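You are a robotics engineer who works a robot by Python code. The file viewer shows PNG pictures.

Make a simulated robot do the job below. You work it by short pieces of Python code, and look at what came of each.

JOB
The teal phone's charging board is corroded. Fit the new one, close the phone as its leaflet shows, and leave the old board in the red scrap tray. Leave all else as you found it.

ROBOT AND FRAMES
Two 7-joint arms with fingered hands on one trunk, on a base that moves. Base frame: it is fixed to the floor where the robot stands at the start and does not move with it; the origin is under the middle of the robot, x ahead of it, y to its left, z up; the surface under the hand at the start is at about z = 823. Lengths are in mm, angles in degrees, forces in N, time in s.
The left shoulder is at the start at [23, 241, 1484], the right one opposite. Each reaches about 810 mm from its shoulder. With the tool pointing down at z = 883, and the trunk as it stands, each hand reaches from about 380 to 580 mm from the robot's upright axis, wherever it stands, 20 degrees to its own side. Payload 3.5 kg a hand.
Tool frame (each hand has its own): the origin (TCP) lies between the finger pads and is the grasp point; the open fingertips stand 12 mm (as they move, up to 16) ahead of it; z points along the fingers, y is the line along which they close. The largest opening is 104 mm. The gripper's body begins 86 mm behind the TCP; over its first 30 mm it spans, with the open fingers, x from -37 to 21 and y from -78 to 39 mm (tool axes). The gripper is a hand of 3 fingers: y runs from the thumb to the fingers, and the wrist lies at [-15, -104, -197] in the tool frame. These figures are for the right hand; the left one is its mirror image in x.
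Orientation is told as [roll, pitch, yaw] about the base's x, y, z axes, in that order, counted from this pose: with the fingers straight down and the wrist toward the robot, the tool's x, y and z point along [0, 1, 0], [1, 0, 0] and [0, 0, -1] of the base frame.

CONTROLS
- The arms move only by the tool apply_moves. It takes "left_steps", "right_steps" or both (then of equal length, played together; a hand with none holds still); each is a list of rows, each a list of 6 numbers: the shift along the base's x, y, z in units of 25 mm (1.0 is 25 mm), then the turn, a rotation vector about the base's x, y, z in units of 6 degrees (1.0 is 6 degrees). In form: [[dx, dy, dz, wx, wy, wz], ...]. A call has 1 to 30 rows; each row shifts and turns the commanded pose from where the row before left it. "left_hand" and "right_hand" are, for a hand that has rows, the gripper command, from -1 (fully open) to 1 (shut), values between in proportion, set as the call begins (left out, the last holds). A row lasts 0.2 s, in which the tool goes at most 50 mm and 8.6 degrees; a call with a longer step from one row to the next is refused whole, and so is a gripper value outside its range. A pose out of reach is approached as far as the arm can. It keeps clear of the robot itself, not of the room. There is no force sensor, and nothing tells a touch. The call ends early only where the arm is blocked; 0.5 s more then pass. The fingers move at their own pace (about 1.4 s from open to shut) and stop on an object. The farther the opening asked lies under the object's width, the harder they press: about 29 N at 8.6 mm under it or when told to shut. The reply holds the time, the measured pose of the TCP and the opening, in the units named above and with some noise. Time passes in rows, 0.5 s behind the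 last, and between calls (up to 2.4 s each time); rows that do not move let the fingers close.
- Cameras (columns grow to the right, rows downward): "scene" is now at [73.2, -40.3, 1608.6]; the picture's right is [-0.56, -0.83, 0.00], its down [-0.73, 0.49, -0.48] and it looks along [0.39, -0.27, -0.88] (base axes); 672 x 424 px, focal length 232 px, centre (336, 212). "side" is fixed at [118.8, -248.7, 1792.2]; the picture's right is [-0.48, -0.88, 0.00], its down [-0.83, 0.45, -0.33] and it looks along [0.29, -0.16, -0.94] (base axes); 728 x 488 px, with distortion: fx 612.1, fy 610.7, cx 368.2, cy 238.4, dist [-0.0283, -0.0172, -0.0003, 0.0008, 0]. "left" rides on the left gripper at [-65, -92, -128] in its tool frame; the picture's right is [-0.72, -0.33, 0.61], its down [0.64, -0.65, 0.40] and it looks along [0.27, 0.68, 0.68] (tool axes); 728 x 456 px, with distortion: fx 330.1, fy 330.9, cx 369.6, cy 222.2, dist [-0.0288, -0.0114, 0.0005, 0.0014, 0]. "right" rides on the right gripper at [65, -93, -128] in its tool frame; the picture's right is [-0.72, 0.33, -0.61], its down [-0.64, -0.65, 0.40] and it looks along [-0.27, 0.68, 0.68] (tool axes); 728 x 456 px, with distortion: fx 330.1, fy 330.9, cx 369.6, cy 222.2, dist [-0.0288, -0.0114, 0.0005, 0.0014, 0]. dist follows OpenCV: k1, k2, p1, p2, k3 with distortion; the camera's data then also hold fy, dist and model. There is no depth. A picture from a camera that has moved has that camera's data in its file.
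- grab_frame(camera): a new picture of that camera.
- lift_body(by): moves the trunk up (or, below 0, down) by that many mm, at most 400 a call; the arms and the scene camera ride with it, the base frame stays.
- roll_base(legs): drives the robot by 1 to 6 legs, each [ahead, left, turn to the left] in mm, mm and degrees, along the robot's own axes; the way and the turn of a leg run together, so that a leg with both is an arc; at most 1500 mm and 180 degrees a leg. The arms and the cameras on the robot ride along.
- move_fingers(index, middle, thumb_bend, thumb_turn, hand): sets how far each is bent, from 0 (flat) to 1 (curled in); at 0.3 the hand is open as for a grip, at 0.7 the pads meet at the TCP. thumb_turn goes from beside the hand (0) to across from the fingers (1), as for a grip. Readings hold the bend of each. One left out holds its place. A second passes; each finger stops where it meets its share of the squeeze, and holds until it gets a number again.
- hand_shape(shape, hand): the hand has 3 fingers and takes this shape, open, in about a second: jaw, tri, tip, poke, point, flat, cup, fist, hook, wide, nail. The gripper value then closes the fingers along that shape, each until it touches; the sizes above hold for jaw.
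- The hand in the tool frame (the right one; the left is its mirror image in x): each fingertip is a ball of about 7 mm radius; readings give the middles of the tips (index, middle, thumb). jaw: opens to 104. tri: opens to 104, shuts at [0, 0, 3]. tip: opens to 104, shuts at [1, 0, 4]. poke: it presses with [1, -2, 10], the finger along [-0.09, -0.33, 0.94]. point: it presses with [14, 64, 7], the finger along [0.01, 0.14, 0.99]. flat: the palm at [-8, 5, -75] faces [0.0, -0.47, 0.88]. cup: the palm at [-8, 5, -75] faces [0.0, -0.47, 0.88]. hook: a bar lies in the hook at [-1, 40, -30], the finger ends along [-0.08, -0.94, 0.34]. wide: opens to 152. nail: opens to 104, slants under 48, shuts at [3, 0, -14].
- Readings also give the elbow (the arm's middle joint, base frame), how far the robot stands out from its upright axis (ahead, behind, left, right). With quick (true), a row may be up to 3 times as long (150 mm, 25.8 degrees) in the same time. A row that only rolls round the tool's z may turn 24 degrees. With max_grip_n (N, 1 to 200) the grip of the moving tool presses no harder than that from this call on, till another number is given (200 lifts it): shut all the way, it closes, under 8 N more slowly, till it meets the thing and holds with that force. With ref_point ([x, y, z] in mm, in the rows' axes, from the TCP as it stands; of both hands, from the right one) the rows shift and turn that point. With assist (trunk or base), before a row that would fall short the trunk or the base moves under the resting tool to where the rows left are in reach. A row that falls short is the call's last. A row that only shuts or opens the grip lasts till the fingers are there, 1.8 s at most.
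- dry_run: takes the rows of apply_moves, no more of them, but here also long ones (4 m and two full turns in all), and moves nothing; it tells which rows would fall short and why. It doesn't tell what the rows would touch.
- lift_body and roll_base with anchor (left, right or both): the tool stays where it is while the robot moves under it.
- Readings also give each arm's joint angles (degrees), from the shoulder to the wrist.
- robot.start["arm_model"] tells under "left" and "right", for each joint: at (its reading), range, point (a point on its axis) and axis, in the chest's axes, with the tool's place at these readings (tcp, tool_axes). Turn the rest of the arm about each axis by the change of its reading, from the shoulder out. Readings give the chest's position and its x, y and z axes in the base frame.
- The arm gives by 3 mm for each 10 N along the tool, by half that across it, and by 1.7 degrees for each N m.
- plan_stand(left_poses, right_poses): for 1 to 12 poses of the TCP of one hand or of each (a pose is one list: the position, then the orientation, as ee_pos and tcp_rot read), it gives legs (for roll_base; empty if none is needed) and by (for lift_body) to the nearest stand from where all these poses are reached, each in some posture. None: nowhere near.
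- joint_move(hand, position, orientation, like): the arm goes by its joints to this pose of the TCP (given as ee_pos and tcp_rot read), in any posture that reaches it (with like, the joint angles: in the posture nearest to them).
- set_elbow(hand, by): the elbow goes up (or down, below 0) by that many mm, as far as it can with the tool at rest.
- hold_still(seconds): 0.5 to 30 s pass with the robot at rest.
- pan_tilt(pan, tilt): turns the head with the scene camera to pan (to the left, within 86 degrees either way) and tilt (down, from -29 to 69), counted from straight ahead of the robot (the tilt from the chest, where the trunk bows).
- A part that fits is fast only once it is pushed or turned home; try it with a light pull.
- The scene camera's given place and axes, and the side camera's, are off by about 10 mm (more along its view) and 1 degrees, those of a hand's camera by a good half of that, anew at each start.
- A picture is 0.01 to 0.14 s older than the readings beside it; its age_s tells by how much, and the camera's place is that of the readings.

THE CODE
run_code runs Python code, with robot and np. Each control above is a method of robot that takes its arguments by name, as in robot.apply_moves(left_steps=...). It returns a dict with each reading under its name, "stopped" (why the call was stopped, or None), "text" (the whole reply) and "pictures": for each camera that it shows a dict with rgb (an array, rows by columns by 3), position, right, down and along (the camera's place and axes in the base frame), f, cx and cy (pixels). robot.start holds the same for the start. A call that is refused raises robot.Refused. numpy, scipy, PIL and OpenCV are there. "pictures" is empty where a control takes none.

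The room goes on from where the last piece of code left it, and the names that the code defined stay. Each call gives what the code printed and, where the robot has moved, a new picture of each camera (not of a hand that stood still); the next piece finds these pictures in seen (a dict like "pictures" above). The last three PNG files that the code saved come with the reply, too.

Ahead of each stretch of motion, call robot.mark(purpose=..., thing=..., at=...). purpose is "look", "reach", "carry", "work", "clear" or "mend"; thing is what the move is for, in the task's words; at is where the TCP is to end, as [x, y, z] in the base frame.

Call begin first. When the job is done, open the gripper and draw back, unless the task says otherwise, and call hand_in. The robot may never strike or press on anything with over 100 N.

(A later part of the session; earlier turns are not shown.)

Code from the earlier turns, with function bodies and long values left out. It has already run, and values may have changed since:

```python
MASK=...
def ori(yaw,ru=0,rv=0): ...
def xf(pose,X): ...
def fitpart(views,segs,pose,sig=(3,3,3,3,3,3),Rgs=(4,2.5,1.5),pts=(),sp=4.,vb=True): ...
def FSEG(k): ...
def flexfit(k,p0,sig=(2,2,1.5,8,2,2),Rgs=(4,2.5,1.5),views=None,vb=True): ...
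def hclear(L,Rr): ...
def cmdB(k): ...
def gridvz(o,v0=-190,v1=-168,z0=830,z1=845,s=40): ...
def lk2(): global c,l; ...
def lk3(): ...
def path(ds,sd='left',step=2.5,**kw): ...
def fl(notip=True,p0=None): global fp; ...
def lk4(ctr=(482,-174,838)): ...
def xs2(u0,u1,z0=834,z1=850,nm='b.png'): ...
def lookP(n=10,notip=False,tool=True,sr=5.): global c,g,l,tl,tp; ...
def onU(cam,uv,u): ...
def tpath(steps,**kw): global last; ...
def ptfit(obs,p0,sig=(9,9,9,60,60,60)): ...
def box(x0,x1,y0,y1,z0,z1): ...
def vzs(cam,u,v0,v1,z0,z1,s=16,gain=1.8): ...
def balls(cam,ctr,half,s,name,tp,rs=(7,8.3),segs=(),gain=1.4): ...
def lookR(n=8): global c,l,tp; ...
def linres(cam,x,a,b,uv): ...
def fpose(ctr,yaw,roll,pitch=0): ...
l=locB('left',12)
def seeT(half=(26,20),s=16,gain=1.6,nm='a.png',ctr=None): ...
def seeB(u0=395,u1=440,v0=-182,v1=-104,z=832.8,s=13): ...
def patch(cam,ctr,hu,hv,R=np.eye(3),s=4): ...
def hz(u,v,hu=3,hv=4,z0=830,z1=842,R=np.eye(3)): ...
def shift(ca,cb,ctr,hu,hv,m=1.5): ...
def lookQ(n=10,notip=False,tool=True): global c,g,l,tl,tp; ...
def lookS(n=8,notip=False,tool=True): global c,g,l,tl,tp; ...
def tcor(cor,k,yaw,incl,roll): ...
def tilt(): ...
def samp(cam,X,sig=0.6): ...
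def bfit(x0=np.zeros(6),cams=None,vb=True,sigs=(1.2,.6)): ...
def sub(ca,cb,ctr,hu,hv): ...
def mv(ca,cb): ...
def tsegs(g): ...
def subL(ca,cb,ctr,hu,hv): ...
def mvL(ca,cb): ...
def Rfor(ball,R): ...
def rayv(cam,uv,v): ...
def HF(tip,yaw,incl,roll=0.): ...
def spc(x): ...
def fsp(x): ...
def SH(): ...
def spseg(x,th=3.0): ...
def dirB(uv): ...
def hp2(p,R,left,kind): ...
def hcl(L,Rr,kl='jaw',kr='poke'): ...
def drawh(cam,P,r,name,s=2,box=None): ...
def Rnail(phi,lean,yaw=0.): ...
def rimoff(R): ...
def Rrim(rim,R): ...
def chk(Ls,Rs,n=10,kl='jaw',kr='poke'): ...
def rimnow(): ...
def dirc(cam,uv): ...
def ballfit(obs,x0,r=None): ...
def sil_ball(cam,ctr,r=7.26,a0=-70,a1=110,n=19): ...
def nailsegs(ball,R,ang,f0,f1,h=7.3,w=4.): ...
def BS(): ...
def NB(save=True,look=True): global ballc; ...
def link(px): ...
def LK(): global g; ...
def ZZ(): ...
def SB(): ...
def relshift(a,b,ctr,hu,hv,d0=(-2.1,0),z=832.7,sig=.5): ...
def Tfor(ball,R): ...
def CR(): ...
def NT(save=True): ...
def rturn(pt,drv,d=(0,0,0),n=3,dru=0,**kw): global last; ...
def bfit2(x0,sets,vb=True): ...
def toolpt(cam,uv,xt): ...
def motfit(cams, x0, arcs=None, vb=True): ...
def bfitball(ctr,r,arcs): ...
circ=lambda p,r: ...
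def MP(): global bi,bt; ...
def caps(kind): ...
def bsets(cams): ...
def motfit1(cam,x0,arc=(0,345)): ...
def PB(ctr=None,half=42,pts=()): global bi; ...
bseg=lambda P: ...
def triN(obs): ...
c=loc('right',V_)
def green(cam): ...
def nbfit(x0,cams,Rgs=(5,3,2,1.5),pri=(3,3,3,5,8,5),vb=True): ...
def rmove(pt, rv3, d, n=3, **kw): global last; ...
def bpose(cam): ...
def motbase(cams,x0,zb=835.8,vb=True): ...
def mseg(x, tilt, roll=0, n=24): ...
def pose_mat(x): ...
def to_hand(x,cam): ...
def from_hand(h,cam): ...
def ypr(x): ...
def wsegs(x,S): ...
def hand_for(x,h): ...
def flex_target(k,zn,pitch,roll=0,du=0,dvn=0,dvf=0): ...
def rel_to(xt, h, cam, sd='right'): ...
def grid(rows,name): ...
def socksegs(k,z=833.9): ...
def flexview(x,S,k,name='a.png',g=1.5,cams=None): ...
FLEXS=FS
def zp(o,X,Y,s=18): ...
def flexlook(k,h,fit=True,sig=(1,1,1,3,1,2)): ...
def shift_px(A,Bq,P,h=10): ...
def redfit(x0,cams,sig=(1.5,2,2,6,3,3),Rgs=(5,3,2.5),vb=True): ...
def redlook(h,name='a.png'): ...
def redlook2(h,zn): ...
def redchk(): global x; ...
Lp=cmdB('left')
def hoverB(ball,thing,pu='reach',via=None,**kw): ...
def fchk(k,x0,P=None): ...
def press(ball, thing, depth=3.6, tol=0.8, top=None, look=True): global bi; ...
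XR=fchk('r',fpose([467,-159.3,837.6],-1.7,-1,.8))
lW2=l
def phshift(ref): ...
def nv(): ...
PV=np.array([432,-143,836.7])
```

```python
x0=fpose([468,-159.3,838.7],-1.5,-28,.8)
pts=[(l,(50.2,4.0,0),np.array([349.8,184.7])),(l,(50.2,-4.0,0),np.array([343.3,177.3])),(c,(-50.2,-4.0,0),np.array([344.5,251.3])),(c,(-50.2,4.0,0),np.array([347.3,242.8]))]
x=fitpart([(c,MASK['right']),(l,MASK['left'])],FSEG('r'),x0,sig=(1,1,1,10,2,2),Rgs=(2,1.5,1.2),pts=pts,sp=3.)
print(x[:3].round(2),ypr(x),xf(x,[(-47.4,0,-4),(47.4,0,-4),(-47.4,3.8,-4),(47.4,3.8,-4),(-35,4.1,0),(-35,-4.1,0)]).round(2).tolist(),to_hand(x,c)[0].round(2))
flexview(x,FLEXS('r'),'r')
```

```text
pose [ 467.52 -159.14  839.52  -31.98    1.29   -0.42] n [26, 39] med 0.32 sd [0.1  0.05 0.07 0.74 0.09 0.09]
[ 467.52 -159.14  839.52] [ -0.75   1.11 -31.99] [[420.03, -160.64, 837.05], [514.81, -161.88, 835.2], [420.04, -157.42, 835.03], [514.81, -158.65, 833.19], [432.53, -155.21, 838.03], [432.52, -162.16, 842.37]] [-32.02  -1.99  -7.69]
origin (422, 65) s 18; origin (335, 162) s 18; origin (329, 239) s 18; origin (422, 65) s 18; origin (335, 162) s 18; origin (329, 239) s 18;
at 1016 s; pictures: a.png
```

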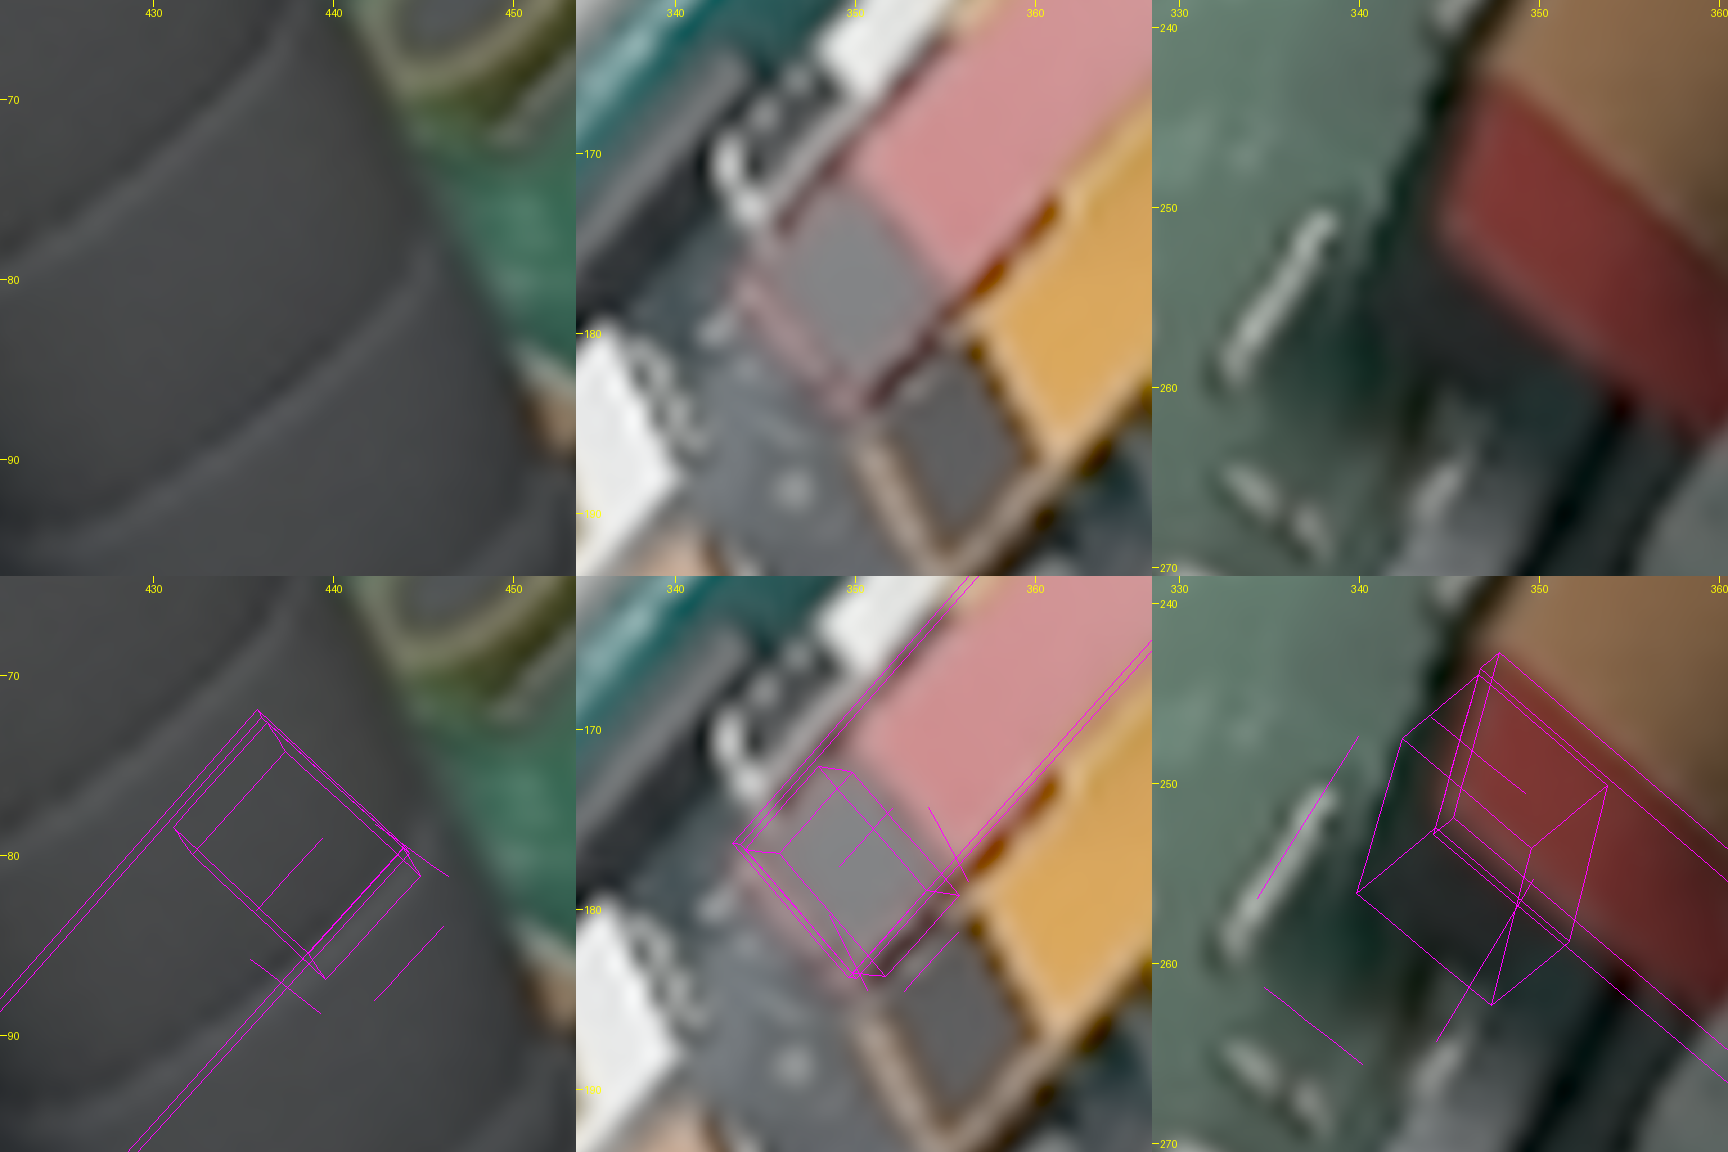

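```python
HR=to_hand(x,c)
rmove(np.array([432.5,-155.2,838.]),[14,0,.5],[0,-.5,1.2],n=7,right_hand=1.,max_grip_n=3)
lookS(tool=False); print((c['tcp']-cmdB('right')[0]).round(2)); phshift(lW2)
def rrep(x): print(x[:3].round(2),ypr(x),'plugs',xf(x,[(-47.4,0,-4),(47.4,0,-4)]).round(2).tolist(),'left bottom',xf(x,[(-47.4,3.8,-4),(47.4,3.8,-4)]).round(2).tolist(),'edges',xf(x,[(-35,4.1,0),(-35,-4.1,0)]).round(2).tolist())
x=from_hand(HR,c); rrep(x)
flexview(x,FLEXS('r'),'r')
```

```text
right t 1018.1 bench [ 436.2  -157.59  829.6 ] [-0.2  -0.7  90.02] w 0.1 tips [[4.3, 3.1, -15.7], [-7.8, -3.0, -53.2], [3.8, -9.2, -16.3]] bend [0.77, 0.98, 0.5, 1.0] stop None []
R [ 435.86 -157.61  830.46] idx [ 431.49 -154.66  846.18] th [ 431.98 -166.97  846.65] | L [520.76 -40.59 868.  ] -cmd [ 0.76 -0.59  0.  ] model [433.22 -41.75 858.05]
[2.4  0.85 0.37]
phone shift px [(array([-0.6,  0.6]), 1.0), (array([-0.2,  0.2]), 1.0), (array([-0.6,  0.6]), 0.97), (array([-0.6,  0.6]), 1.0)]
[ 467.84 -159.72  838.26] [ -0.12   1.   -18.46] plugs [[420.38, -160.89, 835.3], [515.17, -161.08, 833.64]] left bottom [[420.37, -157.28, 834.09], [515.15, -157.47, 832.44]] edges [[432.83, -155.76, 837.58], [432.86, -163.53, 840.17]]
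origin (424, 66) s 18; origin (337, 164) s 18; origin (329, 239) s 18; origin (424, 66) s 18; origin (337, 164) s 18; origin (329, 239) s 18;
at 1018 s; pictures: scene, right, side, a.png
```

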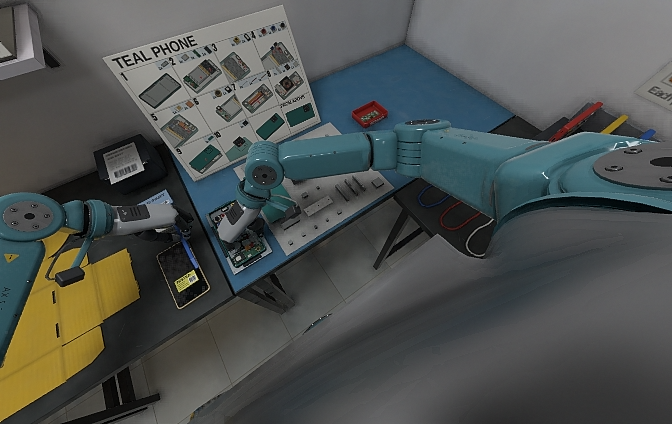

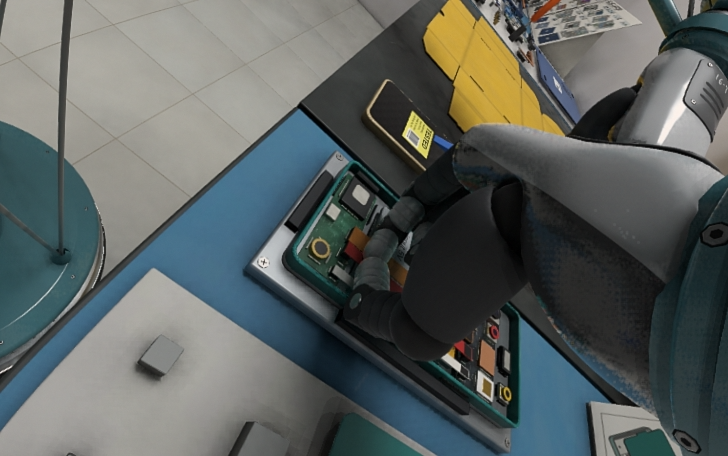

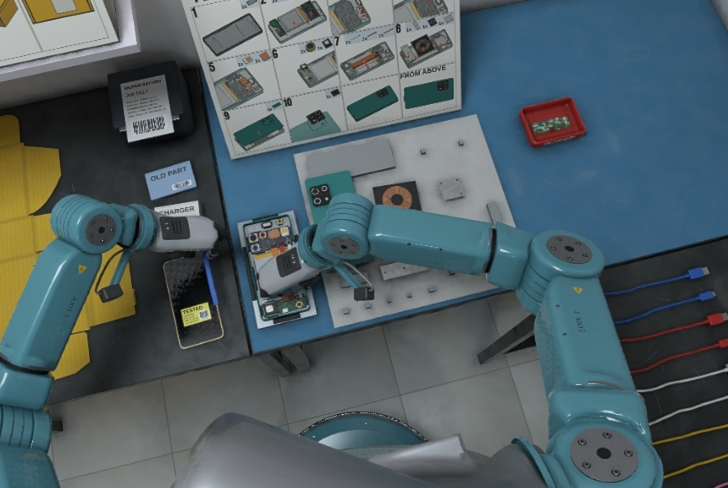

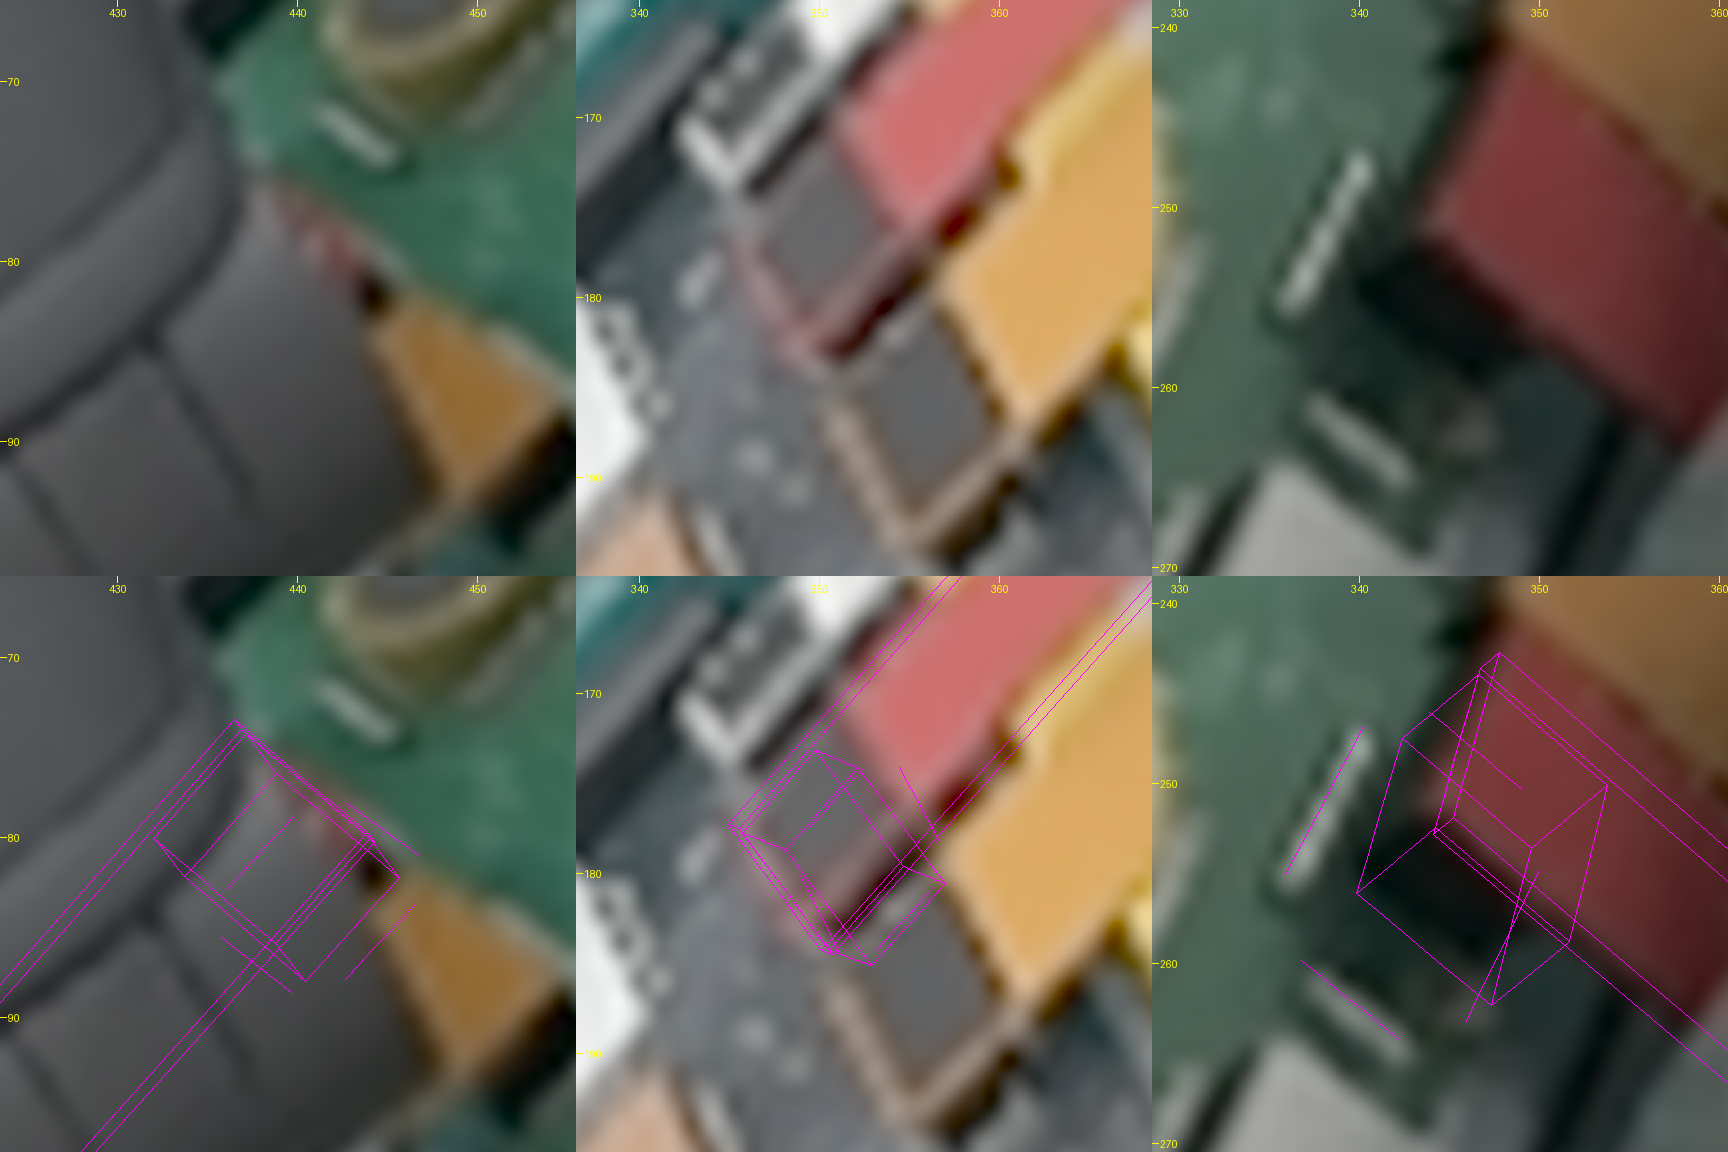

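```python
x0=fpose([467.8,-159.7,838.2],-1,-8,1.3)
pts=[(l,(50.2,4.0,0),np.array([349.0,184.0])),(l,(50.2,-4.0,0),np.array([344.8,177.3])),(c,(-50.2,-4.0,0),np.array([343.7,251.2])),(c,(-50.2,4.0,0),np.array([348.7,240.5]))]
x=fitpart([(c,MASK['right']),(l,MASK['left'])],FSEG('r'),x0,sig=(1,1,1,10,2,2),Rgs=(2,1.5,1.2),pts=pts,sp=3.)
rrep(x); flexview(x,FLEXS('r'),'r')
```

```text
pose [ 467.8  -159.4   838.03   -8.26    0.7    -1.03] n [27, 58] med 0.18 sd [0.08 0.05 0.05 0.64 0.07 0.08]
[ 467.8  -159.4   838.03] [-1.08  0.62 -8.27] plugs [[420.36, -159.08, 834.59], [515.14, -160.87, 833.56]] left bottom [[420.42, -155.32, 834.04], [515.2, -157.11, 833.01]] edges [[432.88, -154.68, 837.82], [432.74, -162.8, 839.0]]
origin (425, 68) s 18; origin (337, 164) s 18; origin (329, 237) s 18; origin (425, 68) s 18; origin (337, 164) s 18; origin (329, 237) s 18;
at 1018 s; pictures: a.png
```

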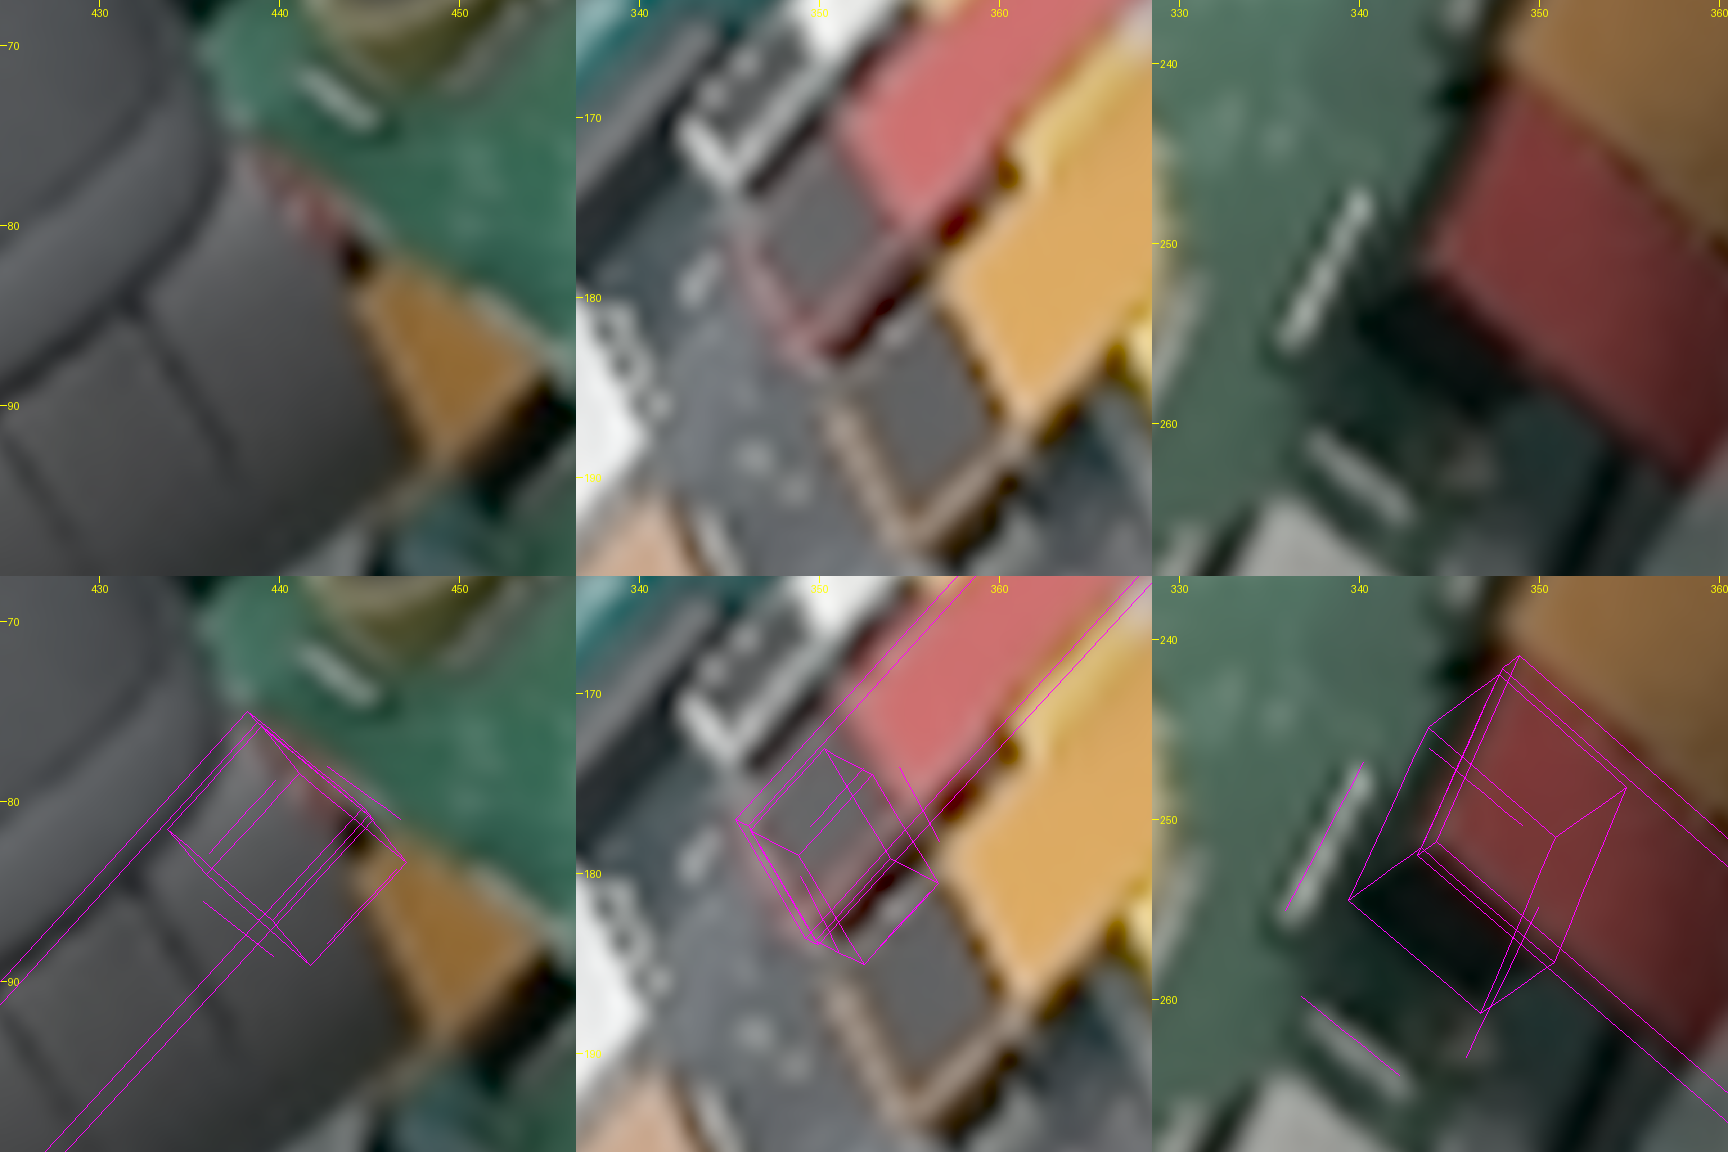

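```python
HR=to_hand(x,c)
path([(0,-1.6,0)],sd='right',step=.6)
lookS(tool=False); print((c['tcp']-cmdB('right')[0]).round(2)); phshift(lW2)
x1=from_hand(HR,c); x1=fpose([467.8,-160.3,837.8],-.2,-8,.5)
x1=flexfit('r',x1,sig=(1,1,1,8,2,2),Rgs=(2.5,1.5,1.2),vb=False); rrep(x1)
flexview(x1,FLEXS('r'),'r')
```

```text
right t 1018.7 bench [ 434.83 -158.27  828.8 ] [-0.3  -0.8  89.92] w 0.1 tips [[4.3, 3.1, -15.7], [-7.8, -3.0, -53.2], [2.0, -8.4, -15.2]] bend [0.77, 0.97, 0.5, 1.0] stop None []
R [ 434.82 -157.52  830.34] idx [ 430.41 -154.64  846.06] th [ 432.69 -166.14  845.4 ] | L [520.76 -40.57 868.  ] -cmd [ 0.76 -0.57 -0.  ] model [433.22 -41.75 858.05]
[1.36 2.54 0.25]
phone shift px [(array([-0.4,  0.4]), 1.0), (array([0. , 0.2]), 1.0), (array([-0.2,  0.2]), 0.95), (array([-0.4,  0.4]), 1.0)]
[ 466.81 -159.66  838.08] [-0.8   0.29 -9.21] plugs [[419.39, -159.64, 834.37], [514.18, -160.96, 833.89]] left bottom [[419.44, -155.89, 833.76], [514.23, -157.21, 833.28]] edges [[431.87, -155.12, 837.6], [431.76, -163.22, 838.91]]
origin (426, 67) s 18; origin (337, 163) s 18; origin (329, 238) s 18; origin (426, 67) s 18; origin (337, 163) s 18; origin (329, 238) s 18;
at 1019 s; pictures: scene, side, a.png
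```

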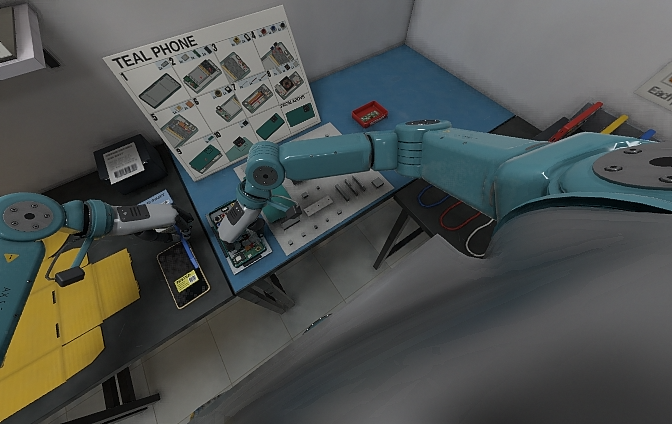

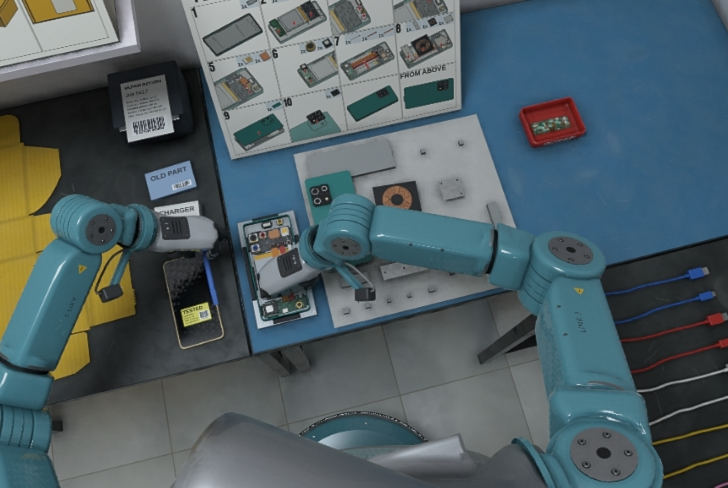

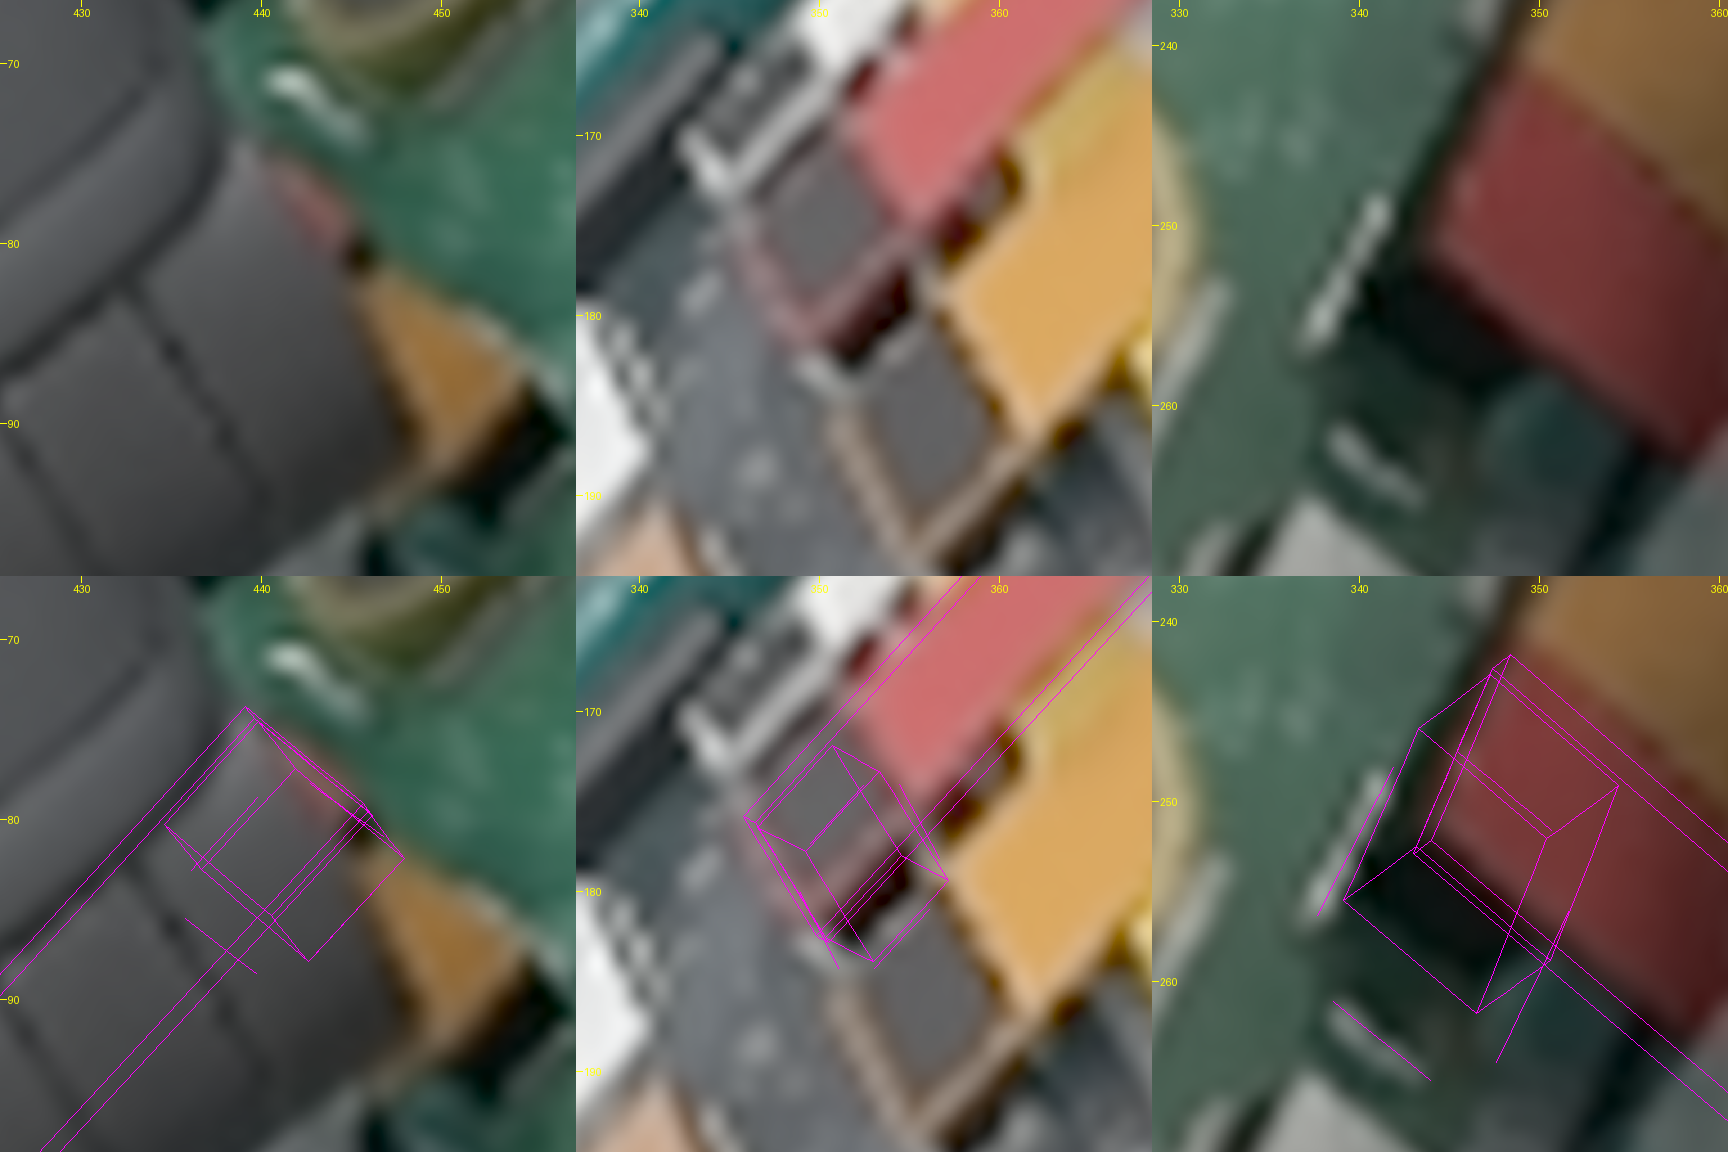

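```python
path([(.7,-1.5,.2)],sd='right',step=.6)
def rfit2(x0):
    lookS(tool=False); print((c['tcp']-cmdB('right')[0]).round(2))
    x1=flexfit('r',x0,sig=(1,1,1,8,2,2),Rgs=(2.5,1.5,1.2),vb=False); rrep(x1); flexview(x1,FLEXS('r'),'r'); return x1
x=rfit2(fpose([467.6,-160.3,837.8],-.2,-8,.5))
```

```text
right t 1019.4 bench [ 434.28 -158.93  829.  ] [-0.2  -0.7  89.82] w 0.1 tips [[4.3, 3.1, -15.7], [-7.8, -3.0, -53.2], [2.0, -8.4, -15.2]] bend [0.77, 0.97, 0.5, 1.0] stop None []
R [ 435.02 -159.29  830.18] idx [ 430.64 -156.41  845.9 ] th [ 432.93 -167.9   845.25] | L [520.75 -40.76 867.95] -cmd [ 0.75 -0.76 -0.05] model [433.22 -41.9  858.01]
[ 0.87  2.27 -0.11]
[ 467.11 -160.63  838.07] [ -0.56  -0.13 -10.  ] plugs [[419.71, -160.86, 834.02], [514.51, -161.79, 834.23]] left bottom [[419.75, -157.12, 833.36], [514.55, -158.05, 833.57]] edges [[432.15, -156.25, 837.28], [432.07, -164.33, 838.7]]
origin (425, 67) s 18; origin (336, 162) s 18; origin (329, 237) s 18; origin (425, 67) s 18; origin (336, 162) s 18; origin (329, 237) s 18;
at 1019 s; pictures: scene, side, a.png
```

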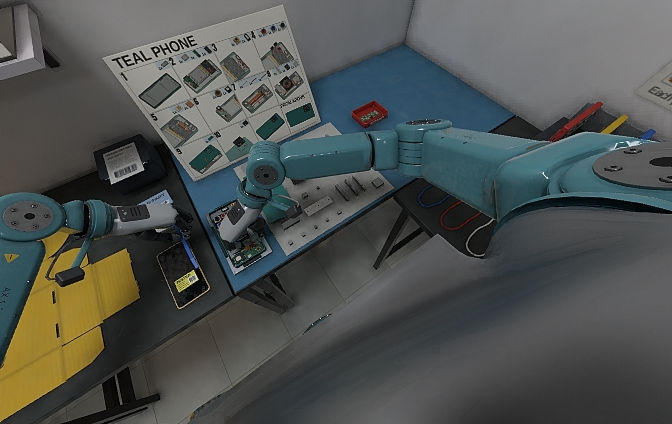

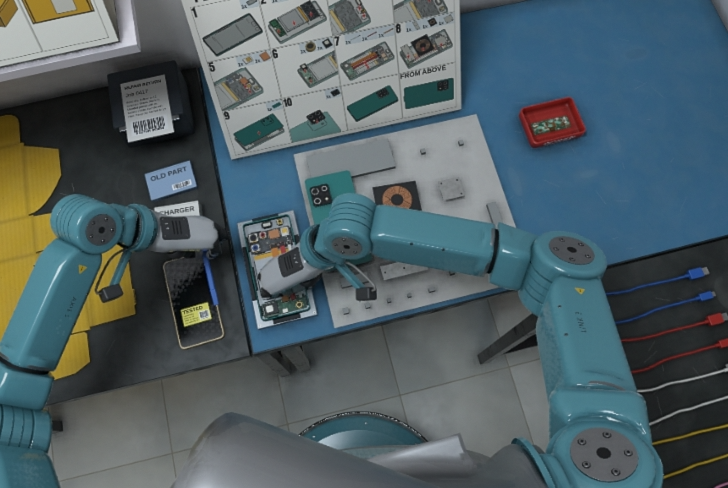

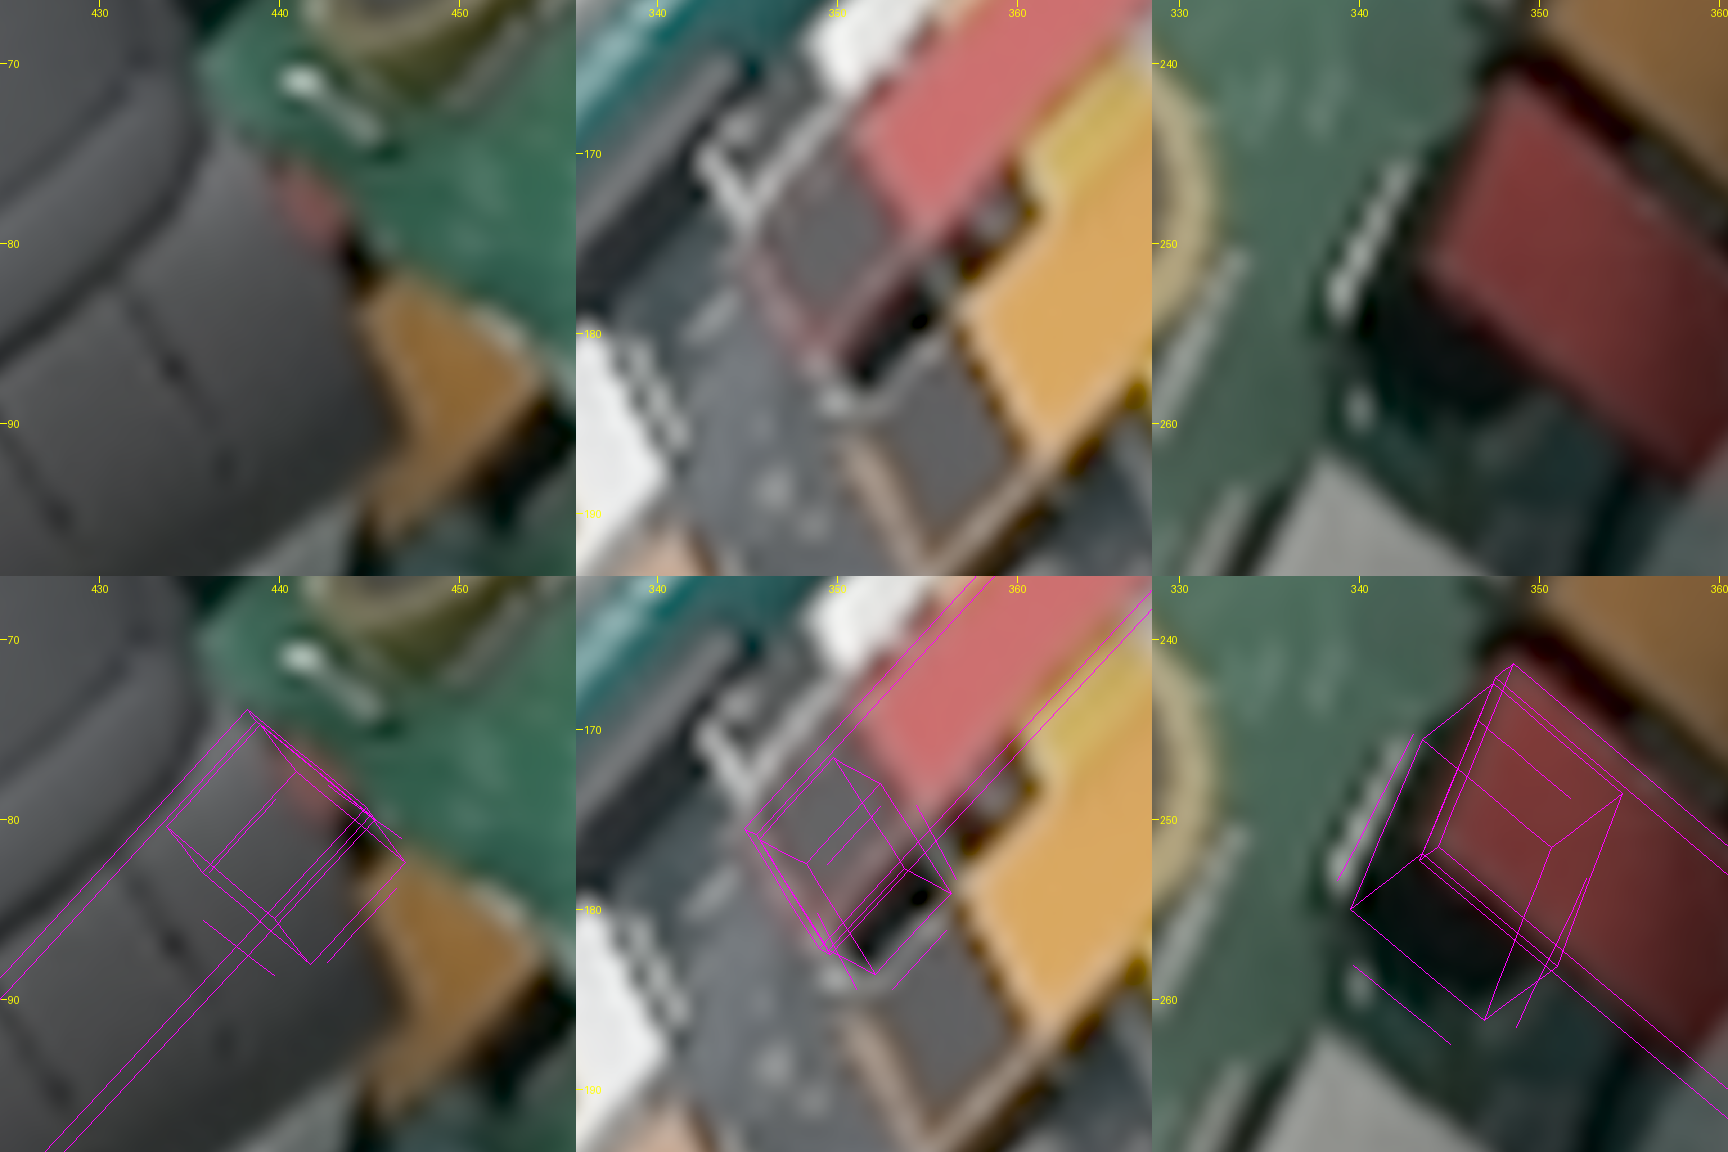

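```python
rmove(np.array([419.7,-160.8,834.]),[0,.4,.65],[.2,0.1,-.4],n=3)
x=rfit2(fpose([467.4,-160.3,837.5],-.1,-8,.2))
```

```text
right t 1020.3 bench [ 435.65 -157.84  829.1 ] [ 0.1  -0.9  90.82] w 0.1 tips [[4.3, 3.1, -15.7], [-7.8, -3.0, -53.2], [3.8, -8.7, -15.6]] bend [0.77, 0.97, 0.5, 1.0] stop None []
R [ 435.15 -158.55  830.17] idx [ 430.79 -155.76  845.92] th [ 431.47 -167.55  845.63] | L [520.74 -40.63 867.96] -cmd [ 0.74 -0.63 -0.04] model [433.21 -41.77 858.01]
[0.84 2.74 0.38]
[ 467.24 -160.86  837.23] [ -1.23   0.55 -17.17] plugs [[419.79, -161.02, 833.86], [514.57, -163.06, 832.95]] left bottom [[419.86, -157.39, 832.74], [514.63, -159.43, 831.82]] edges [[432.33, -156.19, 836.36], [432.18, -164.02, 838.78]]
origin (425, 67) s 18; origin (337, 162) s 18; origin (329, 238) s 18; origin (425, 67) s 18; origin (337, 162) s 18; origin (329, 238) s 18;
at 1020 s; pictures: scene, side, a.png
```

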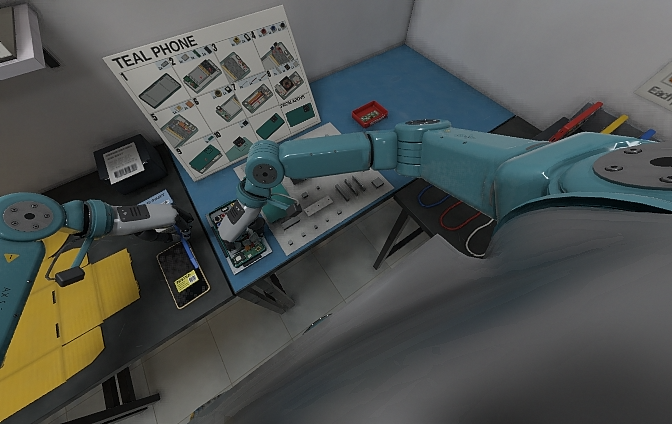

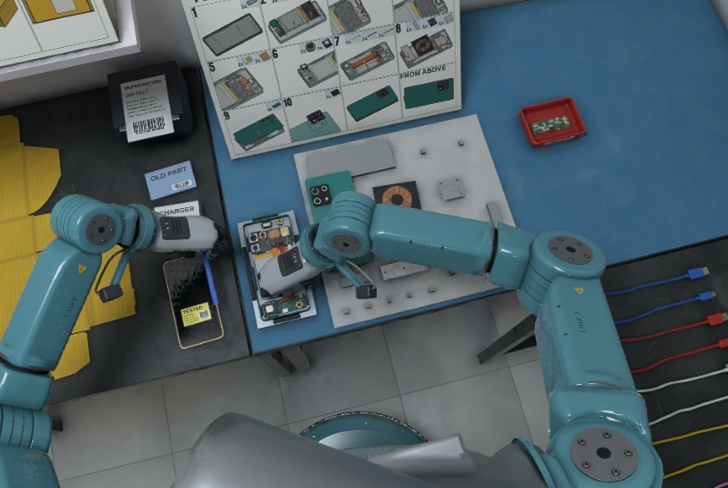

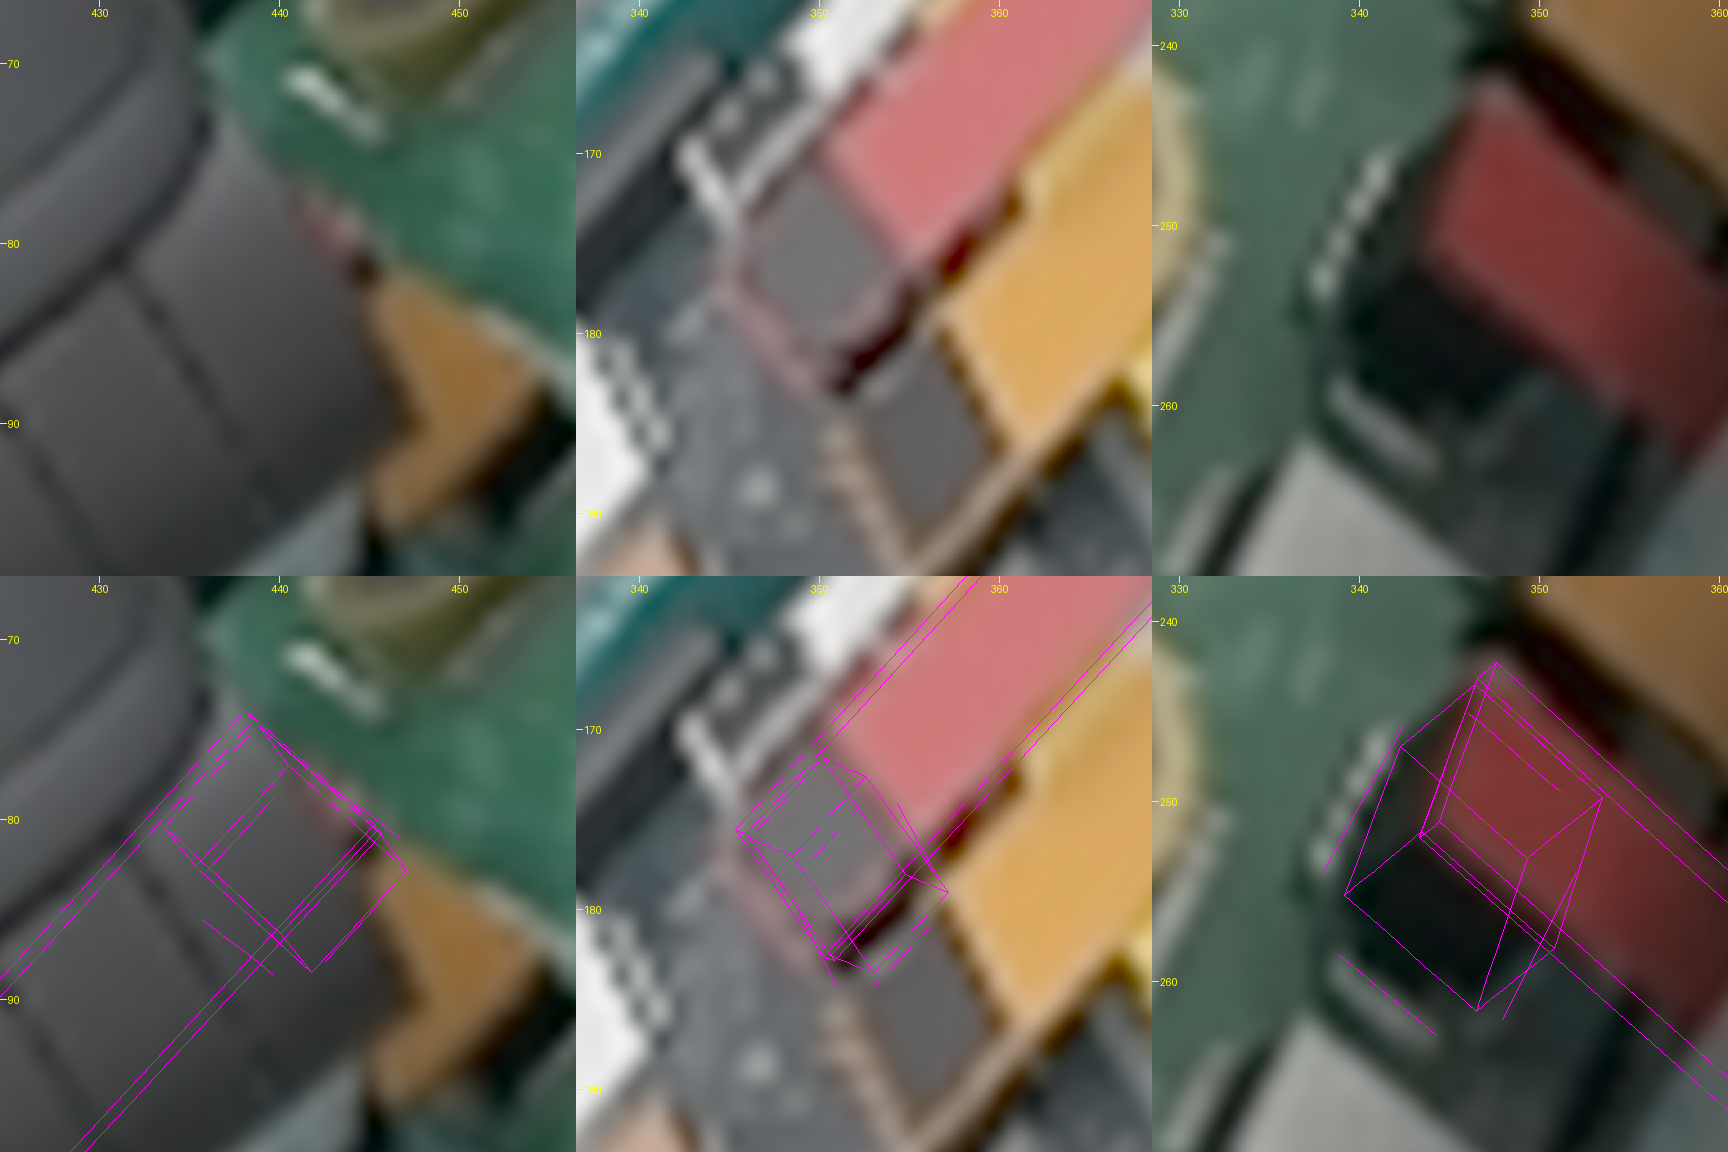

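```python
x0=fpose([467.8,-160.2,837.9],-.3,-18,0)
pts=[(l,(50.2,4.0,0),np.array([350.0,184.6])),(l,(50.2,-4.0,0),np.array([344.3,177.0])),(c,(-50.2,-4.0,0),np.array([343.6,251.3])),(c,(-50.2,4.0,0),np.array([347.0,241.8]))]
x=fitpart([(c,MASK['right']),(l,MASK['left'])],FSEG('r'),x0,sig=(1,1,1,10,2,2),Rgs=(1.5,1.2),pts=pts*2,sp=3.)
rrep(x); flexview(x,FLEXS('r'),'r'); phshift(lW2)
```

```text
pose [ 467.24 -159.98  837.86  -17.     -0.13   -0.06] n [18, 61] med 0.18 sd [0.07 0.06 0.05 0.62 0.07 0.09]
[ 467.24 -159.98  837.86] [ -0.04  -0.14 -17.  ] plugs [[419.84, -161.12, 833.92], [514.64, -161.18, 834.15]] left bottom [[419.85, -157.48, 832.81], [514.65, -157.55, 833.04]] edges [[432.24, -156.04, 836.58], [432.23, -163.88, 838.97]]
origin (425, 67) s 18; origin (336, 163) s 18; origin (329, 238) s 18; origin (425, 67) s 18; origin (336, 163) s 18; origin (329, 238) s 18; phone shift px [(array([-0.4,  0.4]), 1.0), (array([0. , 0.2]), 1.0), (array([-0.2,  0.2]), 0.95), (array([-0.4,  0.4]), 1.0)]
at 1020 s; pictures: a.png
```

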